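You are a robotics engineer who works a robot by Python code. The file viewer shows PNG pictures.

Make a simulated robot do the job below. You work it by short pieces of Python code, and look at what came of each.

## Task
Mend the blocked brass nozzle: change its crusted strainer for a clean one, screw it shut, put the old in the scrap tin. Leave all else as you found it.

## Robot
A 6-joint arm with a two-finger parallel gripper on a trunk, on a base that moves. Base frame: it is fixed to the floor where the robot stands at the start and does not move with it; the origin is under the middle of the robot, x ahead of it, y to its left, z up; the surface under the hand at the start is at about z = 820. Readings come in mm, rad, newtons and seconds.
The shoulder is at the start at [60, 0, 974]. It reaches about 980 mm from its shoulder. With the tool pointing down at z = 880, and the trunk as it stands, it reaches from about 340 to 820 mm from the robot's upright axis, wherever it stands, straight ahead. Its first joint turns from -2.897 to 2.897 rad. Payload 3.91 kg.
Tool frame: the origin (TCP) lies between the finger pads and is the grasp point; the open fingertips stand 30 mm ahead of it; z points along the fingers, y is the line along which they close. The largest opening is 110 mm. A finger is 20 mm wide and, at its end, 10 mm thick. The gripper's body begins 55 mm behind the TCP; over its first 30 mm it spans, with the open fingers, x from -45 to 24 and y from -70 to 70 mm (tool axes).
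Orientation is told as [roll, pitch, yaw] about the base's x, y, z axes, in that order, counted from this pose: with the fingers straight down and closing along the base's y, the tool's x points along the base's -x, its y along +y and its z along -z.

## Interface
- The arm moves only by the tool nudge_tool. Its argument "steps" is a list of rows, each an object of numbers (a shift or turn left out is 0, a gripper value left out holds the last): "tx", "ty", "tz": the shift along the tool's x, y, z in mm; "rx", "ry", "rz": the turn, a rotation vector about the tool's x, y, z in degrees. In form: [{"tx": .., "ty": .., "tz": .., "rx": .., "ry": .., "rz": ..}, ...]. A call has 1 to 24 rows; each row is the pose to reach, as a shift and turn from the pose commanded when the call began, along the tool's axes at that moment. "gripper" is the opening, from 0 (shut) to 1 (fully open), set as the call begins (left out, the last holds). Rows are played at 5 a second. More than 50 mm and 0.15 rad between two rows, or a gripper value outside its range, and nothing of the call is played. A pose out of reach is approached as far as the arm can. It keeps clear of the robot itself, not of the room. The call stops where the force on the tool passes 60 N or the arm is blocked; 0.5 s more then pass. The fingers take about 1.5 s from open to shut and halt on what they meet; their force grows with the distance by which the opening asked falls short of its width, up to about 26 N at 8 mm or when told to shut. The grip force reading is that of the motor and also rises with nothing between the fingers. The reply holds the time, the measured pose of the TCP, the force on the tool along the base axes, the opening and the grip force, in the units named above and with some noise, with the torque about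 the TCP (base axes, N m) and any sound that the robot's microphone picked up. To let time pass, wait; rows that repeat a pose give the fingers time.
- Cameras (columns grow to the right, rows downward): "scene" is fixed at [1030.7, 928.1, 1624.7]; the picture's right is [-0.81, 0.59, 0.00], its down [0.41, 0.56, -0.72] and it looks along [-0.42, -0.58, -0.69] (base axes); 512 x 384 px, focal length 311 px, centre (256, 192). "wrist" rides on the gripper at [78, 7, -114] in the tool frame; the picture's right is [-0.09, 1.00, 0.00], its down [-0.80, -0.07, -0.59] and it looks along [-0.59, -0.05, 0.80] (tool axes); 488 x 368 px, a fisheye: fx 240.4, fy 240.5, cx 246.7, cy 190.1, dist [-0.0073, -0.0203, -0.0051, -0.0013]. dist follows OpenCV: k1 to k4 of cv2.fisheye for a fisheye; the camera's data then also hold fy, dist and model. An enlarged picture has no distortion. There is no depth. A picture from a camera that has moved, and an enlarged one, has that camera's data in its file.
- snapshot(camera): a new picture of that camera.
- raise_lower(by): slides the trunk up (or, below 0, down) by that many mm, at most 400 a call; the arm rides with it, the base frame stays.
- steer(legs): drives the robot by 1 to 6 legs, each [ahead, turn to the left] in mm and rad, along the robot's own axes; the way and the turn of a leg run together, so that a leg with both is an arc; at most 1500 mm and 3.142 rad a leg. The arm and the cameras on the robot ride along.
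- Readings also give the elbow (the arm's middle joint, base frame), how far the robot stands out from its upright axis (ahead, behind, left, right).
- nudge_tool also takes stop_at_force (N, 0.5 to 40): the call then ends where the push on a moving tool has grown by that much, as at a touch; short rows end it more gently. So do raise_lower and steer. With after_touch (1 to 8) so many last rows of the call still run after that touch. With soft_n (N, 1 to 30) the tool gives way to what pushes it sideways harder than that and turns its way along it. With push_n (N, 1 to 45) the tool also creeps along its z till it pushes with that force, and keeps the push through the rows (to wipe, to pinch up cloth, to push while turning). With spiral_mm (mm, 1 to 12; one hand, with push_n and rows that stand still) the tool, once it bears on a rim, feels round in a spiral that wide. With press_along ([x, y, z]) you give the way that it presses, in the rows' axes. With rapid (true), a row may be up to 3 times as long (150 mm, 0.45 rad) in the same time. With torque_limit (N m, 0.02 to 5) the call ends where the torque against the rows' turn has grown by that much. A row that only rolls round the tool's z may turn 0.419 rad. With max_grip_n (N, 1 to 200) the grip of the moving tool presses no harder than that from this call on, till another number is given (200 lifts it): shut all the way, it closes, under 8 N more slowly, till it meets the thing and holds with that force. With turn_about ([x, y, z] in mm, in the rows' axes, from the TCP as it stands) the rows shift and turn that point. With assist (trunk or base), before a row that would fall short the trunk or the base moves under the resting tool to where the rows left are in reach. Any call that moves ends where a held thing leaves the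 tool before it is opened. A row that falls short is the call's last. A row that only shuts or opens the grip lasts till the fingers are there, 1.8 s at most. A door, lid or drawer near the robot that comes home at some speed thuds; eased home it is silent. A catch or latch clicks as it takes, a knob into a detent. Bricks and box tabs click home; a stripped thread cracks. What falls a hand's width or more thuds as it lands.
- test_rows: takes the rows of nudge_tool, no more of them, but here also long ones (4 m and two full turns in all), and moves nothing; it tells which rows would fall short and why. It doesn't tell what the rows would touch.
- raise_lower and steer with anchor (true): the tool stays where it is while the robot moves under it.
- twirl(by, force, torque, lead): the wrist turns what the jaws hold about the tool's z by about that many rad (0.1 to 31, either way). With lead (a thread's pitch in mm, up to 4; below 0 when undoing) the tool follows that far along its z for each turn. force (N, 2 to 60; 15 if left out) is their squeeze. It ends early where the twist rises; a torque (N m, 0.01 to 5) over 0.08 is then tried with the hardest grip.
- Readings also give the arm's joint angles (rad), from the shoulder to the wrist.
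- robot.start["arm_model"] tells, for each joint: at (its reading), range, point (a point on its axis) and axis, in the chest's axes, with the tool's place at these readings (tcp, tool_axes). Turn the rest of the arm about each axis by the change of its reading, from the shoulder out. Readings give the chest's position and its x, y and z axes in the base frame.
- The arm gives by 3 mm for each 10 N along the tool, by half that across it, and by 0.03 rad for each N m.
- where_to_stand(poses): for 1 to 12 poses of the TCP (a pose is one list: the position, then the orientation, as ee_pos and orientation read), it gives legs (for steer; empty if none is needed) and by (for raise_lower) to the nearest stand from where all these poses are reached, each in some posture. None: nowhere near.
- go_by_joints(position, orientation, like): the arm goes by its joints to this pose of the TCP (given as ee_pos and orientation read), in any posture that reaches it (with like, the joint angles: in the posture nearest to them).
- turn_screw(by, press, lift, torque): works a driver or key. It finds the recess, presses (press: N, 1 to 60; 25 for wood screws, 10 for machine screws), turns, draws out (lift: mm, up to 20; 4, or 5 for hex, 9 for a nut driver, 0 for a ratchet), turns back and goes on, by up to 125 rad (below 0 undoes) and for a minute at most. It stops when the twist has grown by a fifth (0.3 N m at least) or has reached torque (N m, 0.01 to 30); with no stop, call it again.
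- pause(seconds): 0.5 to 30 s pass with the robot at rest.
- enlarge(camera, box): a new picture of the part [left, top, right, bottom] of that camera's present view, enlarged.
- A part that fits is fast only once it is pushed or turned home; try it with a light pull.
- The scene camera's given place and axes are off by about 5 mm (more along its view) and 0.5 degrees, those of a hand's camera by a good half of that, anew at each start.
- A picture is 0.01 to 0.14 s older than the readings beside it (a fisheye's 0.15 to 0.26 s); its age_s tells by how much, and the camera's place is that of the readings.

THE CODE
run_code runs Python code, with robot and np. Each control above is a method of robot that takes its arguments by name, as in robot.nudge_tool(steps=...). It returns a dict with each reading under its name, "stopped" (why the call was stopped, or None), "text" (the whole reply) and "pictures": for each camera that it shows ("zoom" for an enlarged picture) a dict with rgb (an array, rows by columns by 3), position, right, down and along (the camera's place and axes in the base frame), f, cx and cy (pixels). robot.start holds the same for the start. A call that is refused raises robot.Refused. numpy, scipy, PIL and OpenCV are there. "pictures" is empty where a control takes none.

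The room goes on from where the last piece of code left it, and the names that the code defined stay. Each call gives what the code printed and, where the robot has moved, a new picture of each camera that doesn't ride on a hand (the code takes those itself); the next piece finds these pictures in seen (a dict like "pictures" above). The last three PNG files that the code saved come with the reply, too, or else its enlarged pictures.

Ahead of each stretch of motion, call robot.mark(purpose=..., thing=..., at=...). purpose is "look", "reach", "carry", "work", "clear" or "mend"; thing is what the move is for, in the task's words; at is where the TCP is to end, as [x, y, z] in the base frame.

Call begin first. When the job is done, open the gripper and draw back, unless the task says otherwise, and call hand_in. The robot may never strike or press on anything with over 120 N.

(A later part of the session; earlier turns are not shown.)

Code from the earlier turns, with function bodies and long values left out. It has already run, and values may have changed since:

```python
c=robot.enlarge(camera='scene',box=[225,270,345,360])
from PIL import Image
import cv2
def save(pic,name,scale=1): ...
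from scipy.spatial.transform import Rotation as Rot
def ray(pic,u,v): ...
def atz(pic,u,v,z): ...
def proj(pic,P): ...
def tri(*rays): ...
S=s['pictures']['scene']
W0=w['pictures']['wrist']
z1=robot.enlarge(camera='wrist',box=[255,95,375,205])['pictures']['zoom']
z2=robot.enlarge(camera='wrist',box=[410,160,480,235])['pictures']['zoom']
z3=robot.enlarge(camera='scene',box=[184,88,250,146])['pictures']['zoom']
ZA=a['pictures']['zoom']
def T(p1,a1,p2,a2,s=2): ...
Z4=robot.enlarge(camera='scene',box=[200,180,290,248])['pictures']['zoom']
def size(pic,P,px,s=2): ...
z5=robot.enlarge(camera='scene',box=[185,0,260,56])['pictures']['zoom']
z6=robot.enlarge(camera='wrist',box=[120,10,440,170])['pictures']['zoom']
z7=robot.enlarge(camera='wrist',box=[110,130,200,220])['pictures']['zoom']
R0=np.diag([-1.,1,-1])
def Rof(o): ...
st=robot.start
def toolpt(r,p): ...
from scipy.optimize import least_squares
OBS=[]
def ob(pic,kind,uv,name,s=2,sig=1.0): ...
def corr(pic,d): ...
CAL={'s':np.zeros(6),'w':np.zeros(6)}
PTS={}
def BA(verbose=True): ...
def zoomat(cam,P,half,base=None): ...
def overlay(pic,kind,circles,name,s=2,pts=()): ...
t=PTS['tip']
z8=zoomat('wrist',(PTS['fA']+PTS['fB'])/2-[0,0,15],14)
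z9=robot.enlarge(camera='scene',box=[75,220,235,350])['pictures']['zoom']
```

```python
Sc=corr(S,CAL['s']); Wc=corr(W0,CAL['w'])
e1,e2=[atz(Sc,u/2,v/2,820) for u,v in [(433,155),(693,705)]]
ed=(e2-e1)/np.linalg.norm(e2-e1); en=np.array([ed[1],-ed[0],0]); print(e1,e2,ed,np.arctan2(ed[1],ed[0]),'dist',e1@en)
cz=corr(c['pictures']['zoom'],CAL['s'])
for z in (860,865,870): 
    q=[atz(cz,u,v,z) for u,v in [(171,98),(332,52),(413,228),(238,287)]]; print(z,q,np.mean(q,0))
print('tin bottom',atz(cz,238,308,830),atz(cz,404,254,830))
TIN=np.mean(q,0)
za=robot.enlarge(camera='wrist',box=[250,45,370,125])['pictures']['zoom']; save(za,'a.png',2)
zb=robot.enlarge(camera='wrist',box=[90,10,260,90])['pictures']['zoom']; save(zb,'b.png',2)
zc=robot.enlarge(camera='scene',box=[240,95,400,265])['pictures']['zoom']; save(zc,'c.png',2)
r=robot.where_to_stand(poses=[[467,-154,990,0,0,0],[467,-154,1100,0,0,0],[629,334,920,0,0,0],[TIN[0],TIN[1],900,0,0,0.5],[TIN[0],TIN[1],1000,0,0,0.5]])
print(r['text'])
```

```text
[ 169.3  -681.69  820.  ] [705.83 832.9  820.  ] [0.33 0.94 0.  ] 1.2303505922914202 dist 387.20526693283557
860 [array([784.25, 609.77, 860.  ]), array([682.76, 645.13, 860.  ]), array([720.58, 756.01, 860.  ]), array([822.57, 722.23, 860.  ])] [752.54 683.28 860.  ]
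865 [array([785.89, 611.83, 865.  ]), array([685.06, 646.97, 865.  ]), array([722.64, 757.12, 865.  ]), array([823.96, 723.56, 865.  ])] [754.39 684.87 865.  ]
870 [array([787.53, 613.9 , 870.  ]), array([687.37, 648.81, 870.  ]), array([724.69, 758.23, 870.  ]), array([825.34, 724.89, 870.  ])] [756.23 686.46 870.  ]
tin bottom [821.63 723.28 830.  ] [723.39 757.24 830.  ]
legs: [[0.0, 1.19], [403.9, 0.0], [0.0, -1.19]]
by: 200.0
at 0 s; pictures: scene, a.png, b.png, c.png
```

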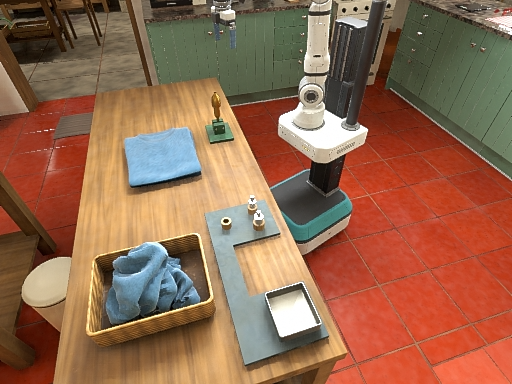

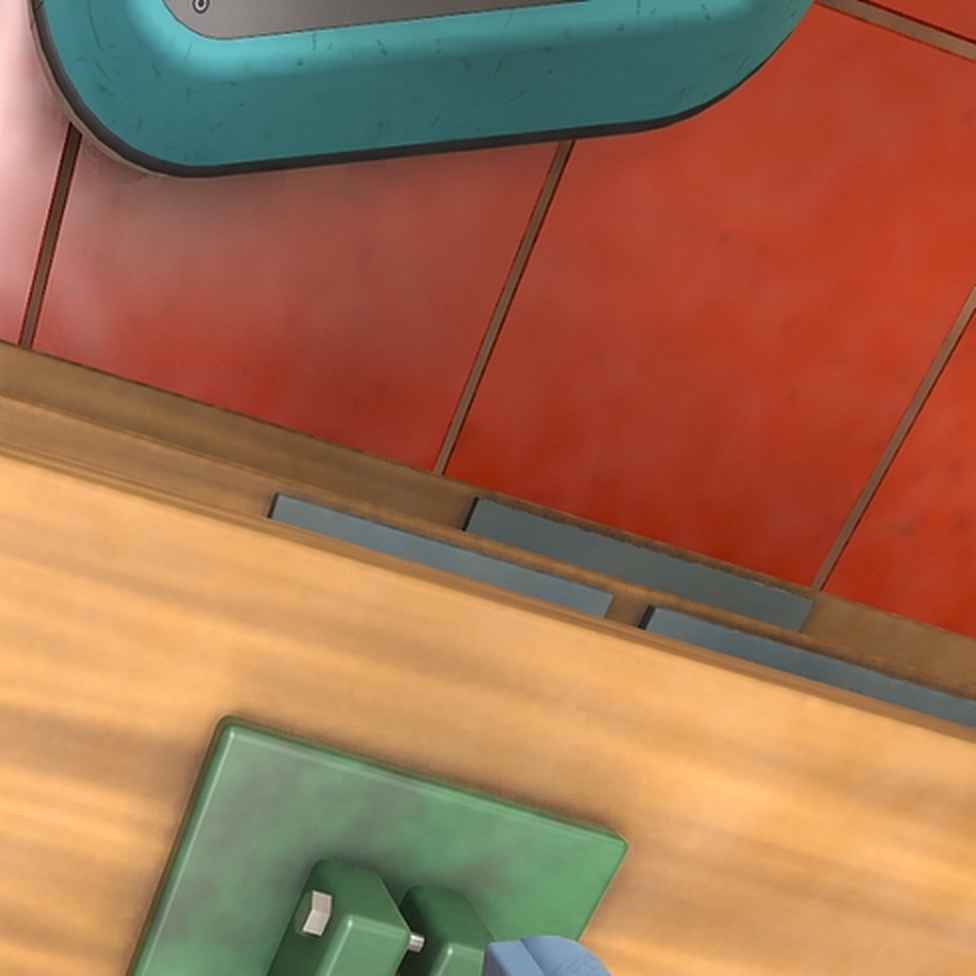

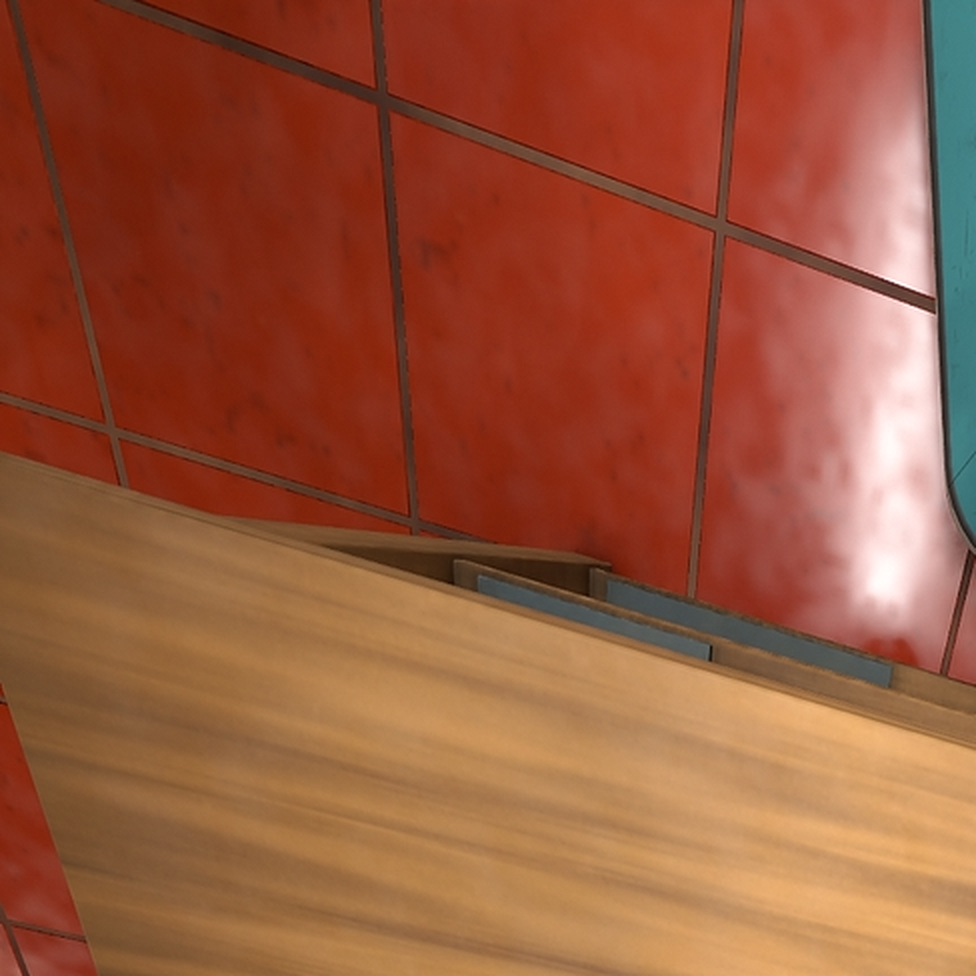

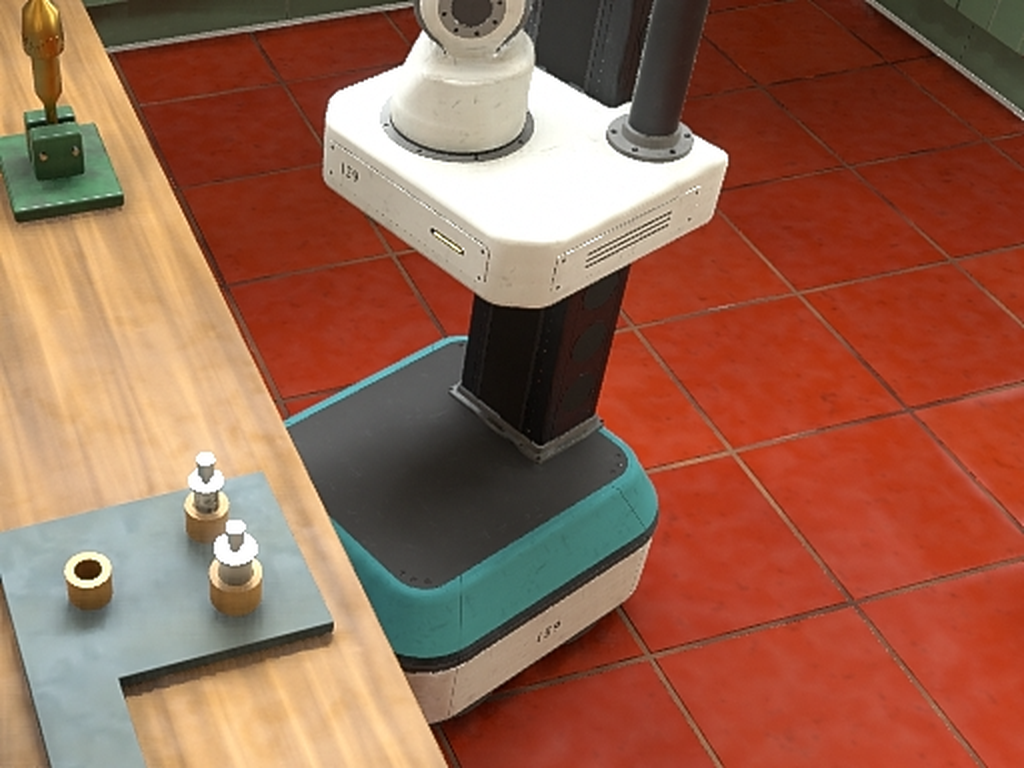

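```python
LAST={'r':st}
def brief(r):
    LAST['r']=r
    print(r['text'])
    return r
def state(n=4):
    rs=[robot.snapshot(camera='wrist') for _ in range(n)]
    if 'ee_pos' not in rs[0]: return LAST['r']
    o=dict(rs[-1])
    for k in ('ee_pos','orientation','width','force','wrist_torque'): o[k]=np.mean([x[k] for x in rs],0)
    return o
def mkrows(way,yaw,r0=None,step=35,blend=40,rstep=0.12,Rend=None,nmin=3):
    r0=r0 or state()
    p0=np.array(r0['ee_pos'],float); Ra=Rof(r0['orientation']); Rb=Rof([0,0,yaw]) if Rend is None else Rend
    P=[p0]+[np.array(w_,float) for w_ in way]
    pts=[P[0]]
    for i in range(1,len(P)-1):
        a_,b_,c_=P[i-1],P[i],P[i+1]
        d1=min(blend,np.linalg.norm(a_-b_)/2); d2=min(blend,np.linalg.norm(c_-b_)/2)
        A=b_+(a_-b_)/np.linalg.norm(a_-b_)*d1; C=b_+(c_-b_)/np.linalg.norm(c_-b_)*d2
        pts+=[(1-u)**2*A+2*u*(1-u)*b_+u*u*C for u in np.linspace(0,1,12)]
    pts.append(P[-1]); pts=np.array(pts)
    L=np.r_[0,np.cumsum(np.linalg.norm(np.diff(pts,axis=0),axis=1)+1e-9)]
    rv=Rot.from_matrix(Ra.T@Rb).as_rotvec()
    n=int(min(24,max(nmin,np.ceil(1.3*L[-1]/step),np.ceil(1.3*np.linalg.norm(rv)/rstep))))
    k=np.arange(n)+0.5; v=np.minimum(1,np.minimum(k,n-k)/max(1,min(3,n*0.25))); u=np.cumsum(v)/v.sum()
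    rows=[]
    for x in u:
        p=np.array([np.interp(x*L[-1],L,pts[:,j]) for j in range(3)]); d=Ra.T@(p-p0); q=np.degrees(rv*x)
        rows.append(dict(tx=float(d[0]),ty=float(d[1]),tz=float(d[2]),rx=float(q[0]),ry=float(q[1]),rz=float(q[2])))
    return rows
def go(way,yaw,step=35,blend=40,r0=None,Rend=None,nmin=3,**kw):
    return brief(robot.nudge_tool(steps=mkrows(way,yaw,r0,step,blend,Rend=Rend,nmin=nmin),**kw))
print(robot.snapshot(camera='wrist').keys())
t=PTS['tip']
robot.mark(purpose='reach',thing='cap of the brass nozzle',at=[float(t[0]),float(t[1]),996.])
r=go([[t[0],t[1],1115],[t[0],t[1],1072]],0,gripper=0.56)
s1=state()
y1=zoomat('wrist',t-[0,0,5],55); y2=zoomat('scene',t+[0,0,5],27)
fp=[toolpt(s1,(sx*9.64,sy*(s1['width']/2+1),30)) for sx in(1,-1) for sy in (1,-1)]
print([proj(corr(y1,CAL['w']),p)*2 for p in fp+[t]],[proj(corr(y2,CAL['s']),p)*2 for p in fp+[t]])
save(y1,'a.png',2);save(y2,'b.png',2)
```

```text
dict_keys(['stopped', 'text', 'taken', 'pictures'])
time_s: 2.2
ee_pos: [469.0, -154.7, 1072.0]
orientation: [0.002, 0.0, 0.0]
force: [0.2, -0.5, -0.1]
wrist_torque: [0.05, 0.03, 0.03]
width: 61.7
grip_force: 0.1
joint angles: [0.361, 0.096, 0.0, 1.824, 0.0, 1.223, -0.361]
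elbow: [131.6, -26.6, 1367.1]
joints allow a turn about the tool's z of: [3.316, -2.618]
trunk travel left (down, up): [-399.0, 211.0]
robot x, y, heading: [0.4, 2.1, 0.002]
stands out: [518.0, 260.0, 263.0, 263.0]
chest position: [0.8, -0.5, 973.4]
chest axes: [[1.0, 0.0, -0.0001], [0.0, 1.0, 0.0001], [0.0001, -0.0001, 1.0]]
[array([883.39, 525.26]), array([ 84.14, 587.21]), array([877.93, 736.54]), array([132.97, 790.06]), array([493.81, 548.25])] [array([586.06, 379.41]), array([472.9 , 299.04]), array([527.51, 398.49]), array([415.34, 317.08]), array([511.63, 405.36])]
at 2 s; pictures: scene, a.png, b.png
```

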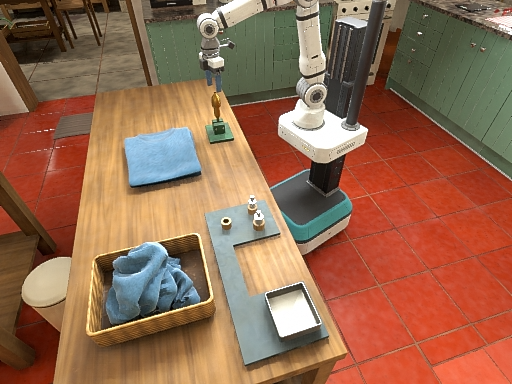

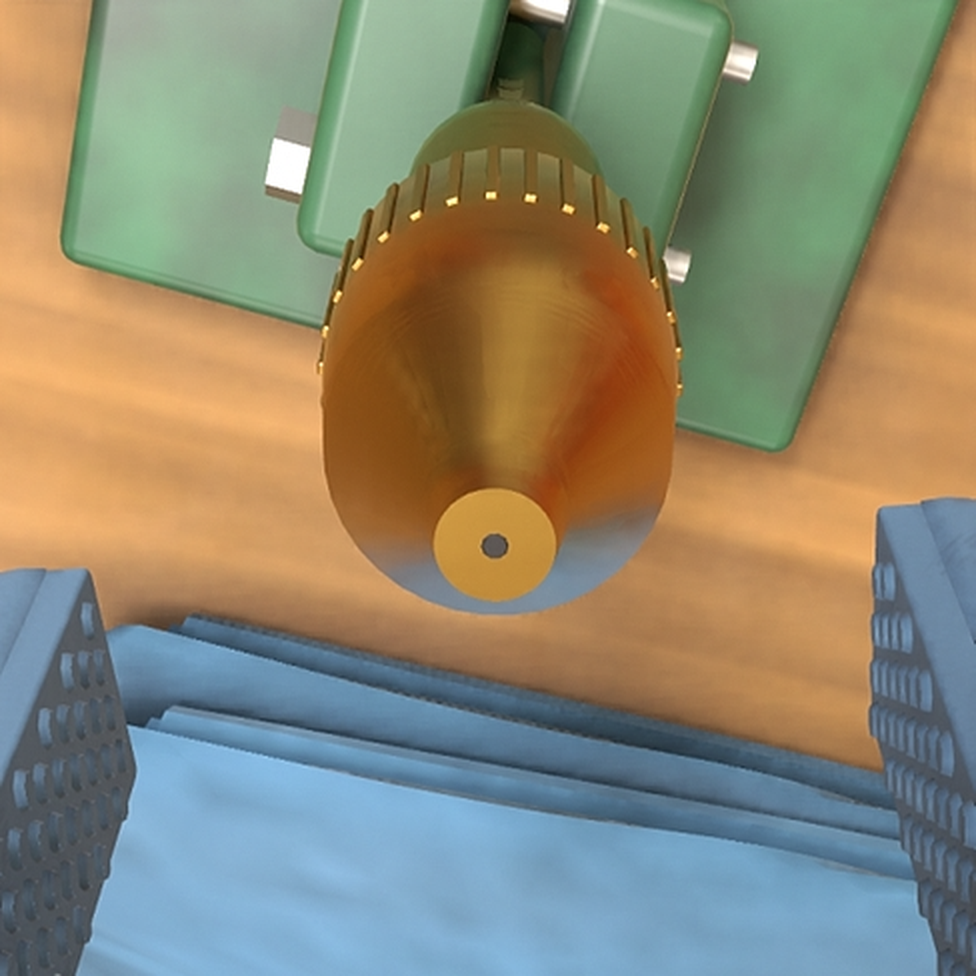

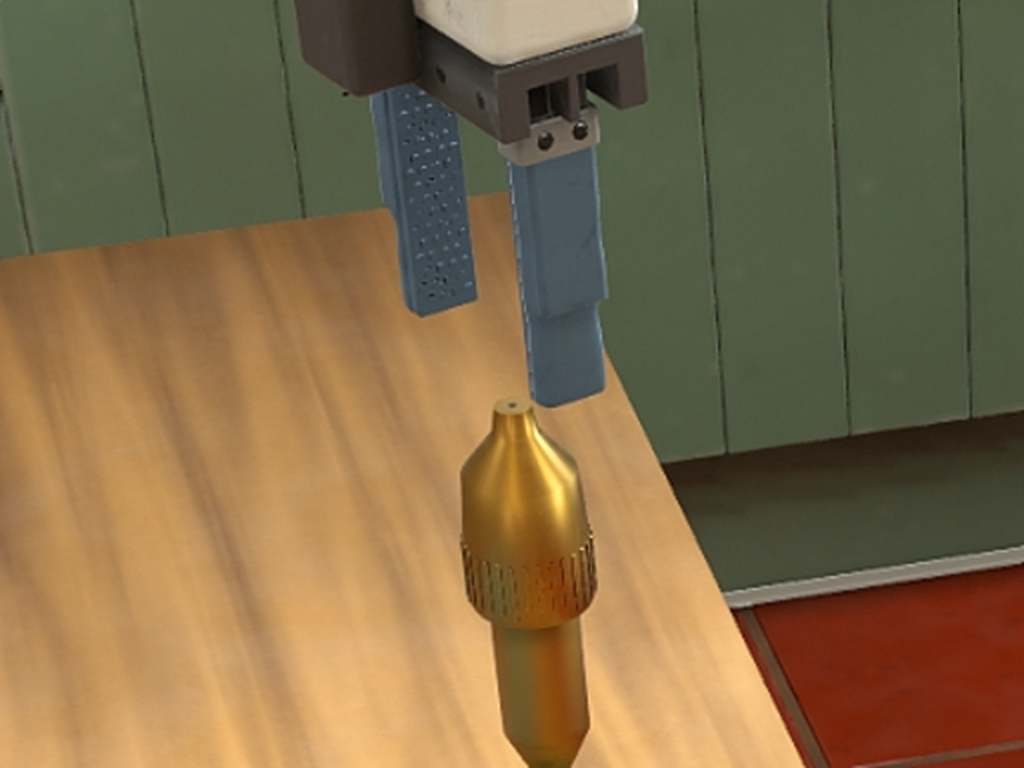

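```python
np.set_printoptions(precision=3,suppress=True)
for i in range(3):
    q=robot.snapshot(camera='wrist'); p=q['pictures']['wrist']; print(q['text'],q['taken'],p['position'],p['right'].tolist(),p['down'].tolist(),p['along'].tolist())
print(y1['position'], W0['position']-st['ee_pos'], y1['position']-r['ee_pos'])
print({k:(v['position'],v['age_s']) for k,v in r['pictures'].items()})
print(r['ee_pos'],r['joint angles'])
AM=st['arm_model']
def fk(r):
    p=np.array(AM['tcp'],float); A=np.array(AM['tool_axes'],float)
    for i in reversed(range(7)):
        ax=np.array(AM['axis'][i]); 
        if not ax.any(): continue
        Rr=Rot.from_rotvec(ax/np.linalg.norm(ax)*(r['joint angles'][i]-AM['at'][i])); o=np.array(AM['point'][i])
        p=o+Rr.apply(p-o); A=Rr.apply(A)
    Cx=np.array(r['chest axes']).T
    return np.array(r['chest position'])+Cx@p
print(fk(st),fk(r))
```

```text
taken  [ 390.5 -147.4 1185.7] [0.0891, 0.9961, 0.0002] [0.8019, -0.0718, 0.5932] [0.5909, -0.0526, -0.805]
taken  [ 390.5 -147.4 1185.7] [0.0891, 0.9961, 0.0002] [0.8019, -0.0718, 0.5932] [0.5909, -0.0526, -0.805]
taken  [ 390.5 -147.4 1185.7] [0.0891, 0.9961, 0.0002] [0.8019, -0.0718, 0.5932] [0.5909, -0.0526, -0.805]
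[ 390.5 -147.4 1185.7] [-77.8   7.3 115.1] [-78.5   7.3 113.7]
{}
[469.0, -154.7, 1072.0] [0.361, 0.096, 0.0, 1.824, 0.0, 1.223, -0.361]
[ 332.523 -273.08  1186.707] [ 468.955 -154.644 1071.955]
at 2 s; pictures: none, as the robot has not moved
```

```python
np.set_printoptions(precision=2,suppress=True)
az=np.arctan2(7,78); sp,cp=0.5934,np.sqrt(1-0.5934**2)
Mct=np.array([[-np.sin(az),np.cos(az),0],[-cp*np.cos(az),-cp*np.sin(az),-sp],[-sp*np.cos(az),-sp*np.sin(az),cp]]).T  # cam axes in tool
pct=np.array([78.,7,-114])
def toolof(pic):
    M=np.array([pic['right'],pic['down'],pic['along']],float).T; Rt=Rot.from_matrix(M@Mct.T).as_matrix()
    return np.array(pic['position'])-Rt@pct,Rt
def camstate(pic,width):
    p,Rt=toolof(pic); return dict(ee_pos=p,orientation=Rot.from_matrix(Rt@R0.T).as_euler('xyz'),width=width,key=tuple(pic['position']))
def state(n=1):
    c_=camstate(robot.snapshot(camera='wrist')['pictures']['wrist'],LAST['r']['width'])
    o=dict(LAST['r']); o['ee_pos']=(c_['ee_pos']+np.array(o['ee_pos']))/2
    o['orientation']=Rot.from_euler('xyz',[c_['orientation'],o['orientation']]).mean().as_euler('xyz'); return o
c0=camstate(W0,110.0); c1=camstate(y1,61.7); print(c0,c1)
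OBS[:]=[(o[0],o[1],o[2],o[3],o[4] if isinstance(o[4],str) else ('F',c0,o[4][2],o[4][3]),o[5]) for o in OBS]
ob(y1,'w',(878,507),('F',c1,1,1));ob(y1,'w',(88,569),('F',c1,1,-1));ob(y1,'w',(872,720),('F',c1,-1,1),sig=2);ob(y1,'w',(136,773),('F',c1,-1,-1))
ob(y2,'s',(478,300),('F',c1,1,-1));ob(y2,'s',(421,316),('F',c1,-1,-1))
ob(y1,'w',(495,545),'tip',sig=0.7);ob(y2,'s',(513,405),'tip',sig=0.7)
def BA(verbose=True,show=None):
    from collections import Counter
    cnt=Counter((o[4],tuple(o[0]['position'])) for o in OBS if isinstance(o[4],str)); cn=Counter(k[0] for k in cnt)
    names=sorted(n for n in cn if cn[n]>1)
    O=[o for o in OBS if not isinstance(o[4],str) or o[4] in names]
    keys=sorted({tuple(o[0]['position']) for o in O if o[1]=='w'})
    x0=[CAL['s'],CAL['w'],[10,0.8,30]]
    for n in names: x0.append(tri(*[ray(corr(o[0],CAL[o[1]]),o[2],o[3]) for o in O if o[4]==n])[0])
    m=15+3*len(names); x0=np.concatenate(x0+[np.zeros(6*len(keys))])
    def f(x):
        d={'s':x[:6],'w':x[6:12]}; fx=x[12:15]; P=dict(zip(names,x[15:m].reshape(-1,3))); N=dict(zip(keys,x[m:].reshape(-1,6)))
        r=[x[:3]/[5,5,8],x[3:6]/0.009,x[6:9]/[3,3,4],x[9:12]/0.005,(fx-[10,0.8,30])/[0.4,0.6,0.5],(x[m:].reshape(-1,6)/[.4,.4,.4,.001,.001,.001]).ravel()]
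        for pic,k,u,v,n,sig in O:
            if isinstance(n,str):
                X=P[n]
                if k=='w': pic=corr(pic,N[tuple(pic['position'])])
            else: X=toolpt(n[1],(n[2]*fx[0],n[3]*(n[1]['width']/2+fx[1]),fx[2]))
            r.append((proj(corr(pic,d[k]),X)-[u,v])/sig)
        return np.concatenate(r)
    s_=least_squares(f,x0,x_scale='jac'); x=s_.x
    sd=np.sqrt(np.diag(np.linalg.inv(s_.jac.T@s_.jac)))
    CAL['s'],CAL['w']=x[:6],x[6:12]
    PTS.update(dict(zip(names,x[15:m].reshape(-1,3))))
    print('scene',x[:3],np.degrees(x[3:6]),'wrist',x[6:9],np.degrees(x[9:12]),'sd',sd[6:9],'finger',x[12:15],'cost',s_.cost)
    for i,n in enumerate(names):
        if show is None or n in show: print(n,PTS[n],sd[15+3*i:18+3*i])
    r=s_.fun[15+6*len(keys):].reshape(-1,2)
    print([(o[4] if isinstance(o[4],str) else 'F',o[1],np.round(e,1).tolist()) for o,e in zip(O,r) if np.abs(e).max()>1.5])
BA()
t=PTS['tip']
overlay(y1,'w',[(t,5.5),(t-[0,0,22],17.5),(t-[0,0,43],19.3),(t-[0,0,60],19.3),(t-[0,0,106],13.2)],'a.png')
overlay(y2,'s',[(t,5.5),(t-[0,0,22],17.5),(t-[0,0,43],19.3),(t-[0,0,60],19.3),(t-[0,0,106],13.2)],'b.png')
```

```text
{'ee_pos': array([ 331.87, -272.49, 1186.15]), 'orientation': array([-0., -0.,  0.]), 'width': 110.0, 'key': (np.float64(253.8), np.float64(-265.5), np.float64(1300.1))} {'ee_pos': array([ 468.48, -154.35, 1071.68]), 'orientation': array([0., 0., 0.]), 'width': 61.7, 'key': (np.float64(390.5), np.float64(-147.4), np.float64(1185.7))}
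scene [-3.47  4.47 -7.14] [-0.24 -0.48  0.33] wrist [2.72 0.61 1.69] [-0.   -0.01 -0.32] sd [0.46 0.57 0.78] finger [ 9.63  0.7  29.98] cost 5.924318446213087
b1 [439.92 -73.18 832.39] [1.46 1.65 1.87]
b2 [ 393.6  -200.25  832.04] [1.41 1.64 2.01]
b3 [ 494.22 -236.83  833.23] [1.52 1.85 2.02]
fA [630.48 336.43 881.64] [1.33 1.77 1.68]
fB [652.57 403.25 882.38] [1.41 1.91 1.82]
hC [736.29 337.92 856.51] [1.48 1.86 1.83]
kA [630.06 335.98 903.9 ] [1.31 1.75 1.64]
kB [652.04 402.69 903.85] [1.39 1.89 1.79]
m1 [560.   312.   828.67] [1.31 1.74 1.71]
m2 [609.27 462.57 828.28] [1.48 2.08 2.01]
m3 [767.53 243.82 829.25] [1.51 1.76 1.78]
tip [ 467.81 -154.18 1024.01] [0.4  0.4  0.71]
[]
at 2 s; pictures: a.png, b.png
```

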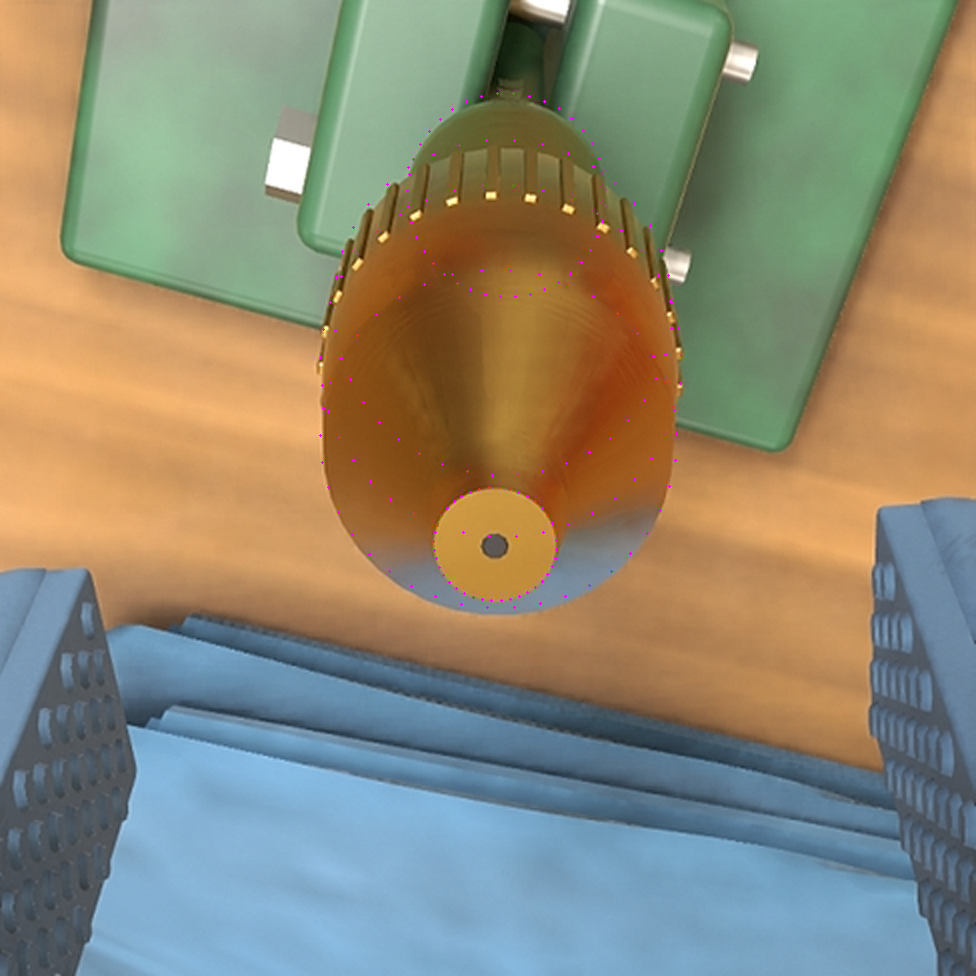

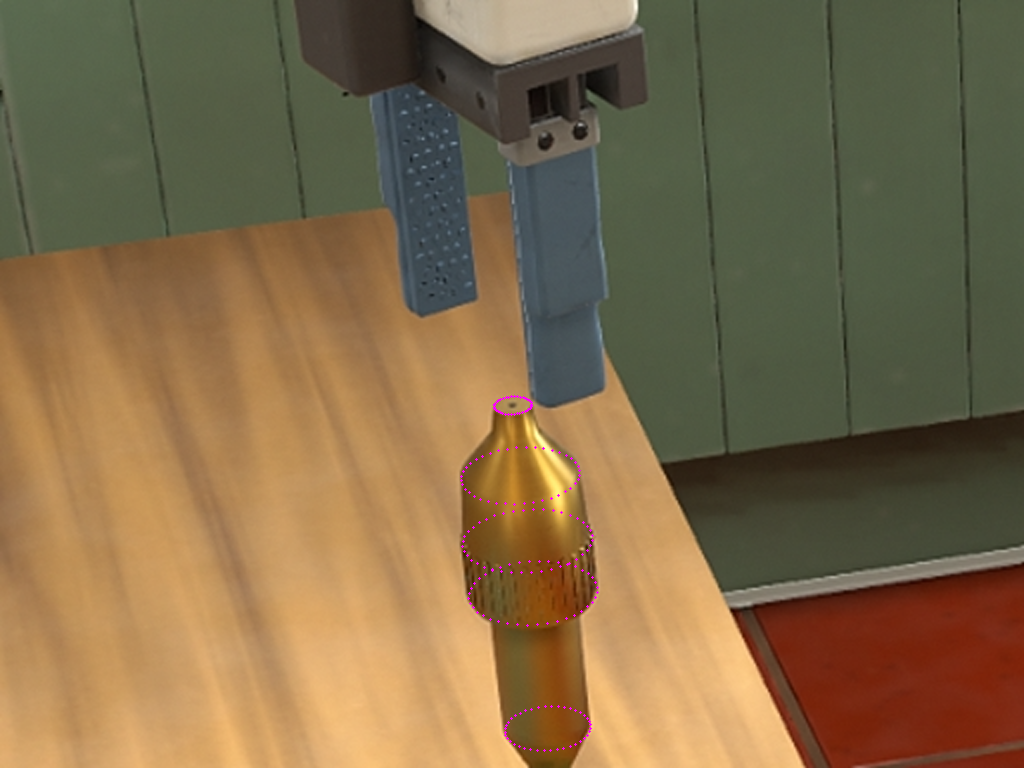

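```python
NZ=PTS['tip'][:2].copy()
r=go([[NZ[0],NZ[1],997]],0,step=22)
print(state()['ee_pos'])
if r['stopped'] is None and np.linalg.norm(np.array(r['ee_pos'][:2])-NZ)<1.6:
    robot.mark(purpose='work',thing='unscrew the cap of the brass nozzle',at=[float(NZ[0]),float(NZ[1]),1000.])
    r=brief(robot.twirl(by=-3.14,force=20,torque=1.0,lead=-2.5))
y3=zoomat('wrist',t-[0,0,15],75); y4=robot.enlarge(camera='scene',box=[184,88,250,146])['pictures']['zoom']
overlay(y3,'w',[(t,5.5)],'a.png');overlay(y4,'s',[(t,5.5),(t-[0,0,60],19.3)],'b.png')
```

```text
time_s: 3.6
ee_pos: [466.3, -155.2, 998.3]
orientation: [0.002, 0.001, 0.0]
force: [0.1, -0.1, 0.2]
wrist_torque: [0.01, 0.01, -0.01]
width: 61.7
grip_force: 0.0
joint angles: [0.363, 0.155, 0.0, 1.96, 0.0, 1.028, -0.363]
elbow: [152.3, -35.1, 1363.6]
joints allow a turn about the tool's z of: [3.316, -2.618]
trunk travel left (down, up): [-399.0, 211.0]
robot x, y, heading: [0.4, 2.1, 0.002]
stands out: [521.0, 260.0, 263.0, 263.0]
chest position: [0.8, -0.4, 973.4]
chest axes: [[1.0, 0.0, -0.0001], [0.0, 1.0, -0.0001], [0.0001, 0.0001, 1.0]]
[ 466.37 -154.26  998.31]
at 4 s; pictures: scene, a.png, b.png
```

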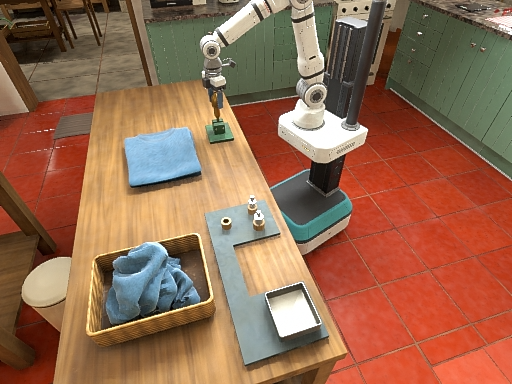

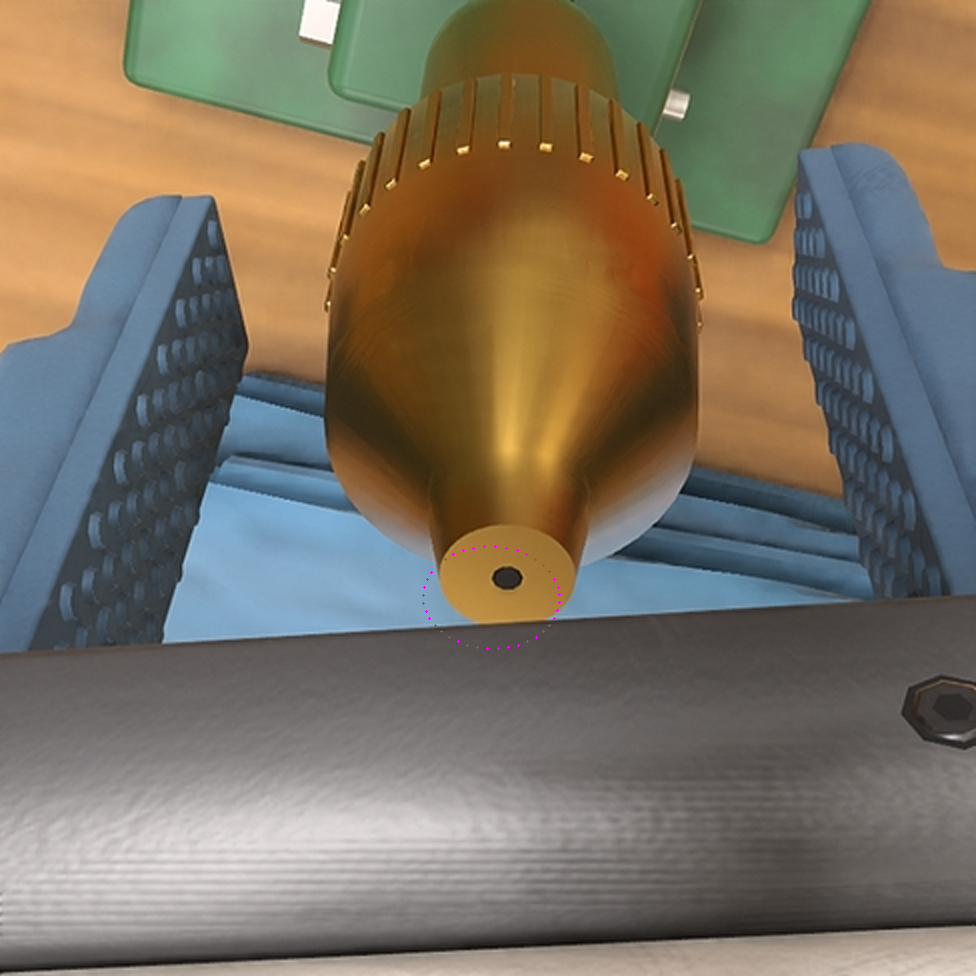

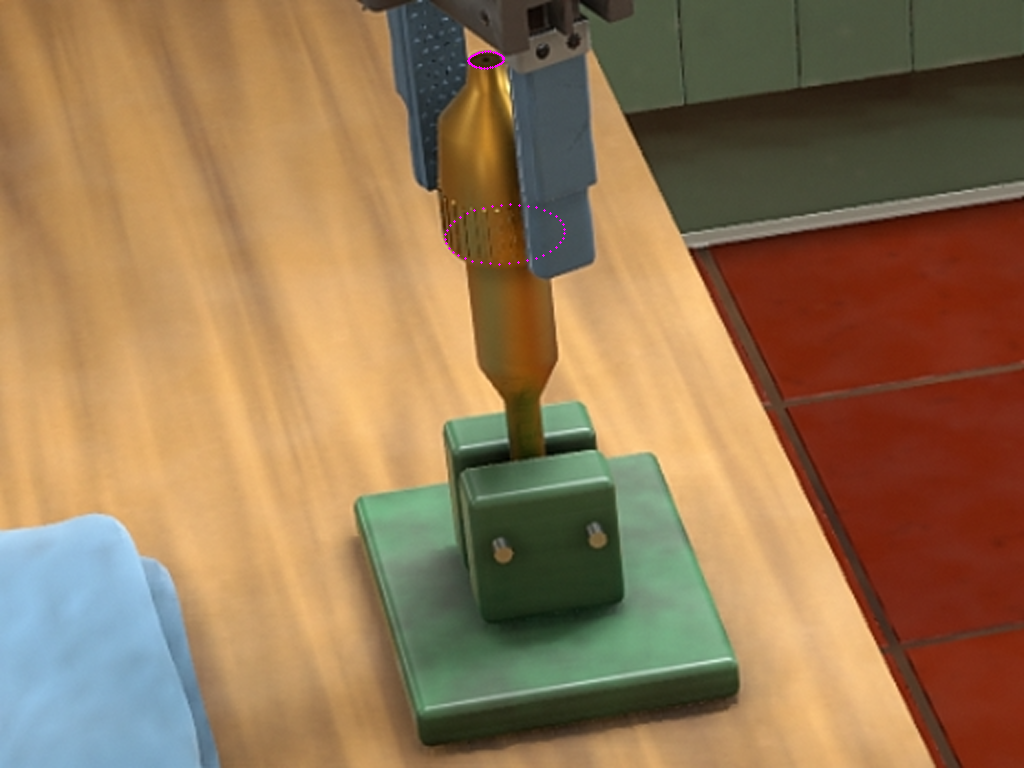

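```python
def toolcam(pic):
    # the picture's camera in a frame with origin at the TCP, axes as base axes at yaw 0
    q=dict(pic); q['position']=R0@pct; q['right'],q['down'],q['along']=(R0@Mct).T; return q
def rel(pic,u,v,z,s=2): return atz(corr(toolcam(pic),CAL['w']),u/s,v/s,z)
for z in (25,26,27,28): print(z,rel(y3,507.5,578,z))
for z in (-47,-48,-49): print(z,rel(y1,495,545,z))
print(fk(r),toolof(y3)[0],Rot.from_matrix(toolof(y3)[1]@R0.T).as_euler('xyz')*1000)
# ring of knurl ends
kn=[(327,306),(332,272),(345,238),(364,208),(391,185),(425,163),(463,149),(504,144),(546,147),(586,157),(621,174),(652,197),(675,226),(691,260),(700,293)]
def fitcirc(P):
    P=np.array(P)[:,:2]; A=np.c_[2*P,np.ones(len(P))]; x=np.linalg.lstsq(A,(P**2).sum(1),rcond=None)[0]; r_=np.sqrt(x[2]+x[0]**2+x[1]**2)
    return x[:2],round(r_,2),round(np.std(np.linalg.norm(P-x[:2],axis=1)),2)
for z in (-15,-16,-17,-18): print(z,fitcirc([rel(y3,u,v,z) for u,v in kn]))
kn1=[(320,367),(324,332),(337,297),(358,264),(384,237),(416,215),(452,201),(491,195),(530,198),(568,208),(603,227),(632,252),(655,282),(671,317),(679,353)]
for z in (-89,-90,-91,-92): print(z,fitcirc([rel(y1,u,v,z) for u,v in kn1]))
print([proj(corr(toolcam(y3),CAL['w']),R0@np.array([sx*9.63,sy*(30.85+.7),30]))*2 for sx in (1,-1) for sy in (1,-1)])
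```

```text
25 [-0.1   0.62 25.  ]
26 [-0.97  0.73 26.  ]
27 [-1.84  0.83 27.  ]
28 [-2.7   0.93 28.  ]
-47 [ -0.97   0.21 -47.  ]
-48 [ -0.5    0.15 -48.  ]
-49 [ -0.03   0.09 -49.  ]
[ 467.38 -154.87  998.67] [ 466.45 -153.32  998.32] [ 1.21 -0.3   1.77]
-15 (array([-0.54,  0.62]), np.float64(19.01), np.float64(0.07))
-16 (array([0.05, 0.55]), np.float64(19.16), np.float64(0.07))
-17 (array([0.64, 0.48]), np.float64(19.31), np.float64(0.07))
-18 (array([1.23, 0.41]), np.float64(19.46), np.float64(0.07))
-89 (array([-0.21,  0.11]), np.float64(19.14), np.float64(0.05))
-90 (array([0.17, 0.06]), np.float64(19.23), np.float64(0.05))
-91 (array([0.54, 0.02]), np.float64(19.32), np.float64(0.05))
-92 (array([ 0.92, -0.03]), np.float64(19.42), np.float64(0.05))
[array([798.95, 150.03]), array([212.53, 195.32]), array([795.02, 307.22]), array([248.4 , 346.31])]
at 4 s; pictures: none, as the robot has not moved
```

```python
robot.mark(purpose='work',thing='unscrew the cap of the brass nozzle',at=[float(NZ[0]),float(NZ[1]),1004.])
r=brief(robot.twirl(by=-3.14,force=20,torque=1.0,lead=-2.5))
def wz(zrel=0,half=75):
    u,v=proj(corr(toolcam(W0),CAL['w']),[0,0,zrel])
    return robot.enlarge(camera='wrist',box=[int(round(u-half)),int(round(v-half)),int(round(u+half)),int(round(v+half))])['pictures']['zoom']
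def nzs(): return robot.enlarge(camera='scene',box=[184,82,250,146])['pictures']['zoom']
y5=wz(0,85); y6=nzs()
overlay(y5,'w',[],'a.png');overlay(y6,'s',[(t,5.5),(t-[0,0,60],19.3)],'b.png')
```

```text
time_s: 15.2
ee_pos: [467.9, -153.4, 1001.5]
orientation: [-0.006, 0.0, 0.002]
force: [-0.8, -0.6, 0.2]
mean force: [-0.58, -0.25, -2.51]
wrist_torque: [0.04, 0.03, -0.01]
width: 57.1
grip_force: 0.0
joint angles: [0.358, 0.152, 0.0, 1.957, -0.005, 1.03, -0.356]
elbow: [150.2, -33.3, 1362.5]
trunk travel left (down, up): [-399.0, 211.0]
robot x, y, heading: [0.4, 2.1, 0.002]
stands out: [521.0, 260.0, 263.0, 263.0]
chest position: [0.8, -0.4, 973.5]
chest axes: [[1.0, 0.0, -0.0001], [0.0, 1.0, 0.0], [0.0001, 0.0, 1.0]]
fingers rolled: -3.142
strokes: 3
at 15 s; pictures: scene, a.png, b.png
```

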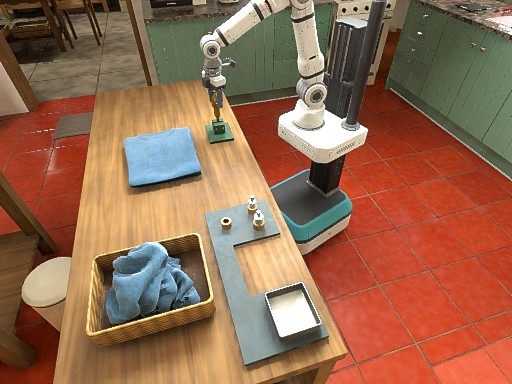

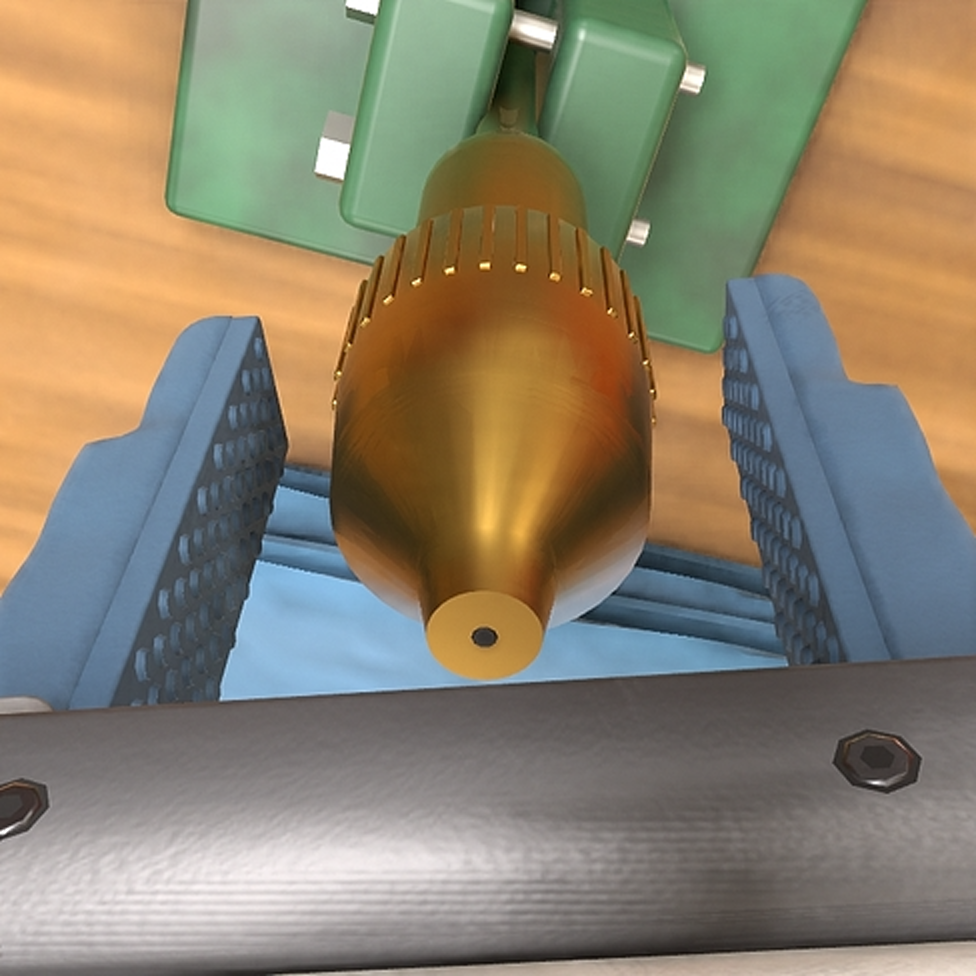

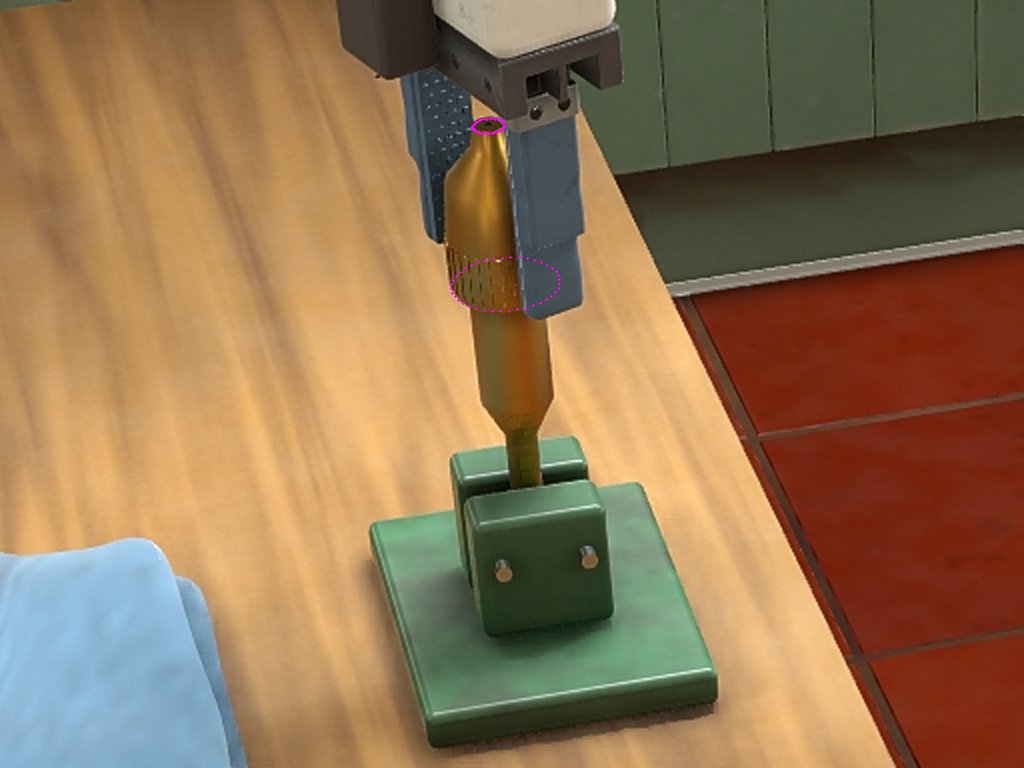

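```python
def avgz(cam,box,n=4):
    ps=[robot.enlarge(camera=cam,box=box)['pictures']['zoom'] for _ in range(n)]
    q=dict(ps[0]); q['rgb']=np.mean([p['rgb'] for p in ps],0).astype(np.uint8); return q
y7=avgz('scene',[184,88,250,146])
def crop(p,b,s): return cv2.resize(np.asarray(p['rgb'])[b[1]:b[3],b[0]:b[2]].astype(np.uint8),None,fx=s,fy=s,interpolation=cv2.INTER_CUBIC)
Image.fromarray(np.hstack([crop(y4,(210,15,280,145),7),crop(y7,(210,15,280,145),7)])).save('a.png')
kn=[(334,405),(338,376),(348,347),(365,321),(388,300),(416,282),(450,270),(485,265),(521,267),(555,276),(586,291),(611,311),(632,335),(646,362),(653,391)]
for z in (-17,-18,-19,-20): print(z,fitcirc([rel(y5,u,v,z) for u,v in kn]),rel(y5,484,636.5,z+41))
print(fk(r),toolof(y5)[0])
```

```text
-17 (array([-0.49, -0.11]), np.float64(19.2), np.float64(0.04)) [-0.49 -0.35 24.  ]
-18 (array([ 0.09, -0.19]), np.float64(19.35), np.float64(0.04)) [ 0.36 -0.46 23.  ]
-19 (array([ 0.67, -0.26]), np.float64(19.5), np.float64(0.04)) [ 1.21 -0.57 22.  ]
-20 (array([ 1.26, -0.34]), np.float64(19.65), np.float64(0.04)) [ 2.06 -0.68 21.  ]
[ 468.4  -153.87 1001.07] [ 467.31 -153.56 1000.97]
at 15 s; pictures: a.png
```

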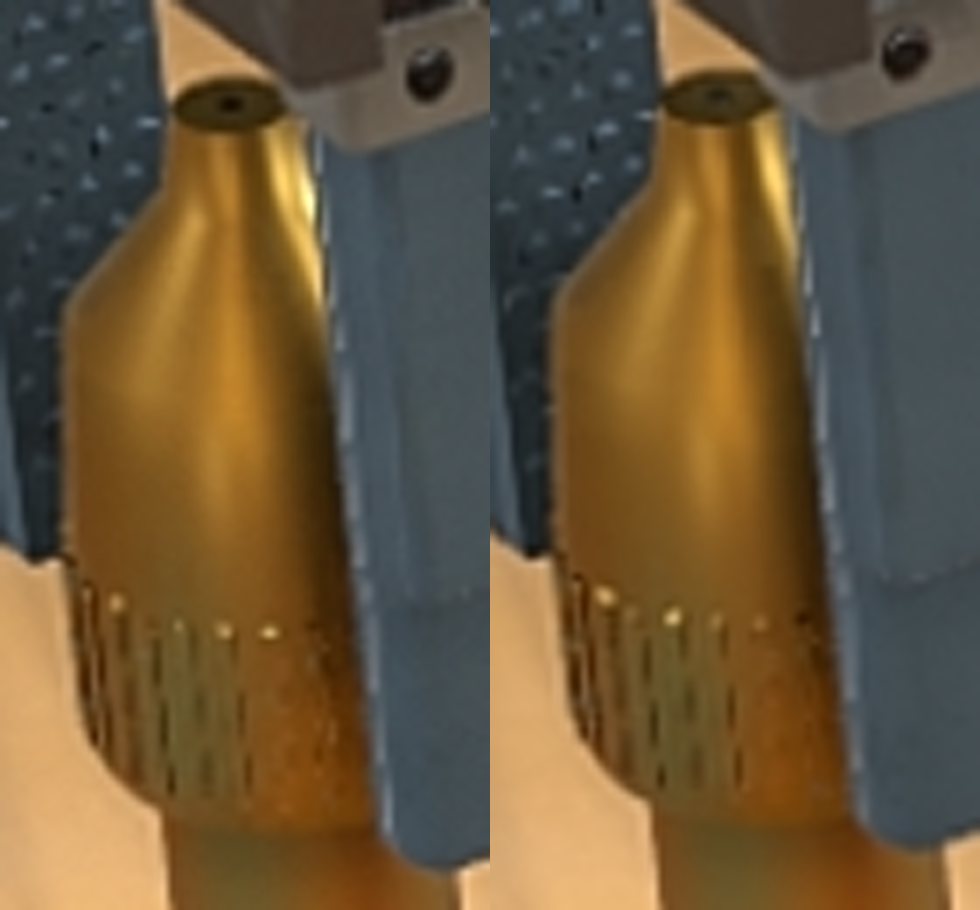

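```python
r=brief(robot.twirl(by=-20,force=20,lead=-2.0))
y8=wz(0,85); y9=avgz('scene',[184,82,250,146])
overlay(y8,'w',[],'a.png');overlay(y9,'s',[(t,5.5),(t-[0,0,60],19.3)],'b.png')
```

```text
time_s: 60.6
ee_pos: [466.7, -153.4, 1007.7]
orientation: [-0.014, -0.01, 1.153]
force: [0.1, 0.4, 0.3]
mean force: [-0.64, -0.06, -2.22]
wrist_torque: [0.01, 0.01, 0.03]
width: 56.7
grip_force: 0.0
joint angles: [0.365, 0.14, 0.0, 1.953, 0.01, 1.035, -1.527]
elbow: [144.8, -31.8, 1365.6]
trunk travel left (down, up): [-399.0, 211.0]
robot x, y, heading: [0.4, 2.1, 0.002]
stands out: [528.0, 260.0, 263.0, 263.0]
chest position: [0.8, -0.4, 973.5]
chest axes: [[1.0, 0.0001, -0.0001], [-0.0001, 1.0, 0.0], [0.0001, 0.0, 1.0]]
fingers rolled: -20.001
strokes: 8
at 61 s; pictures: scene, a.png, b.png
```

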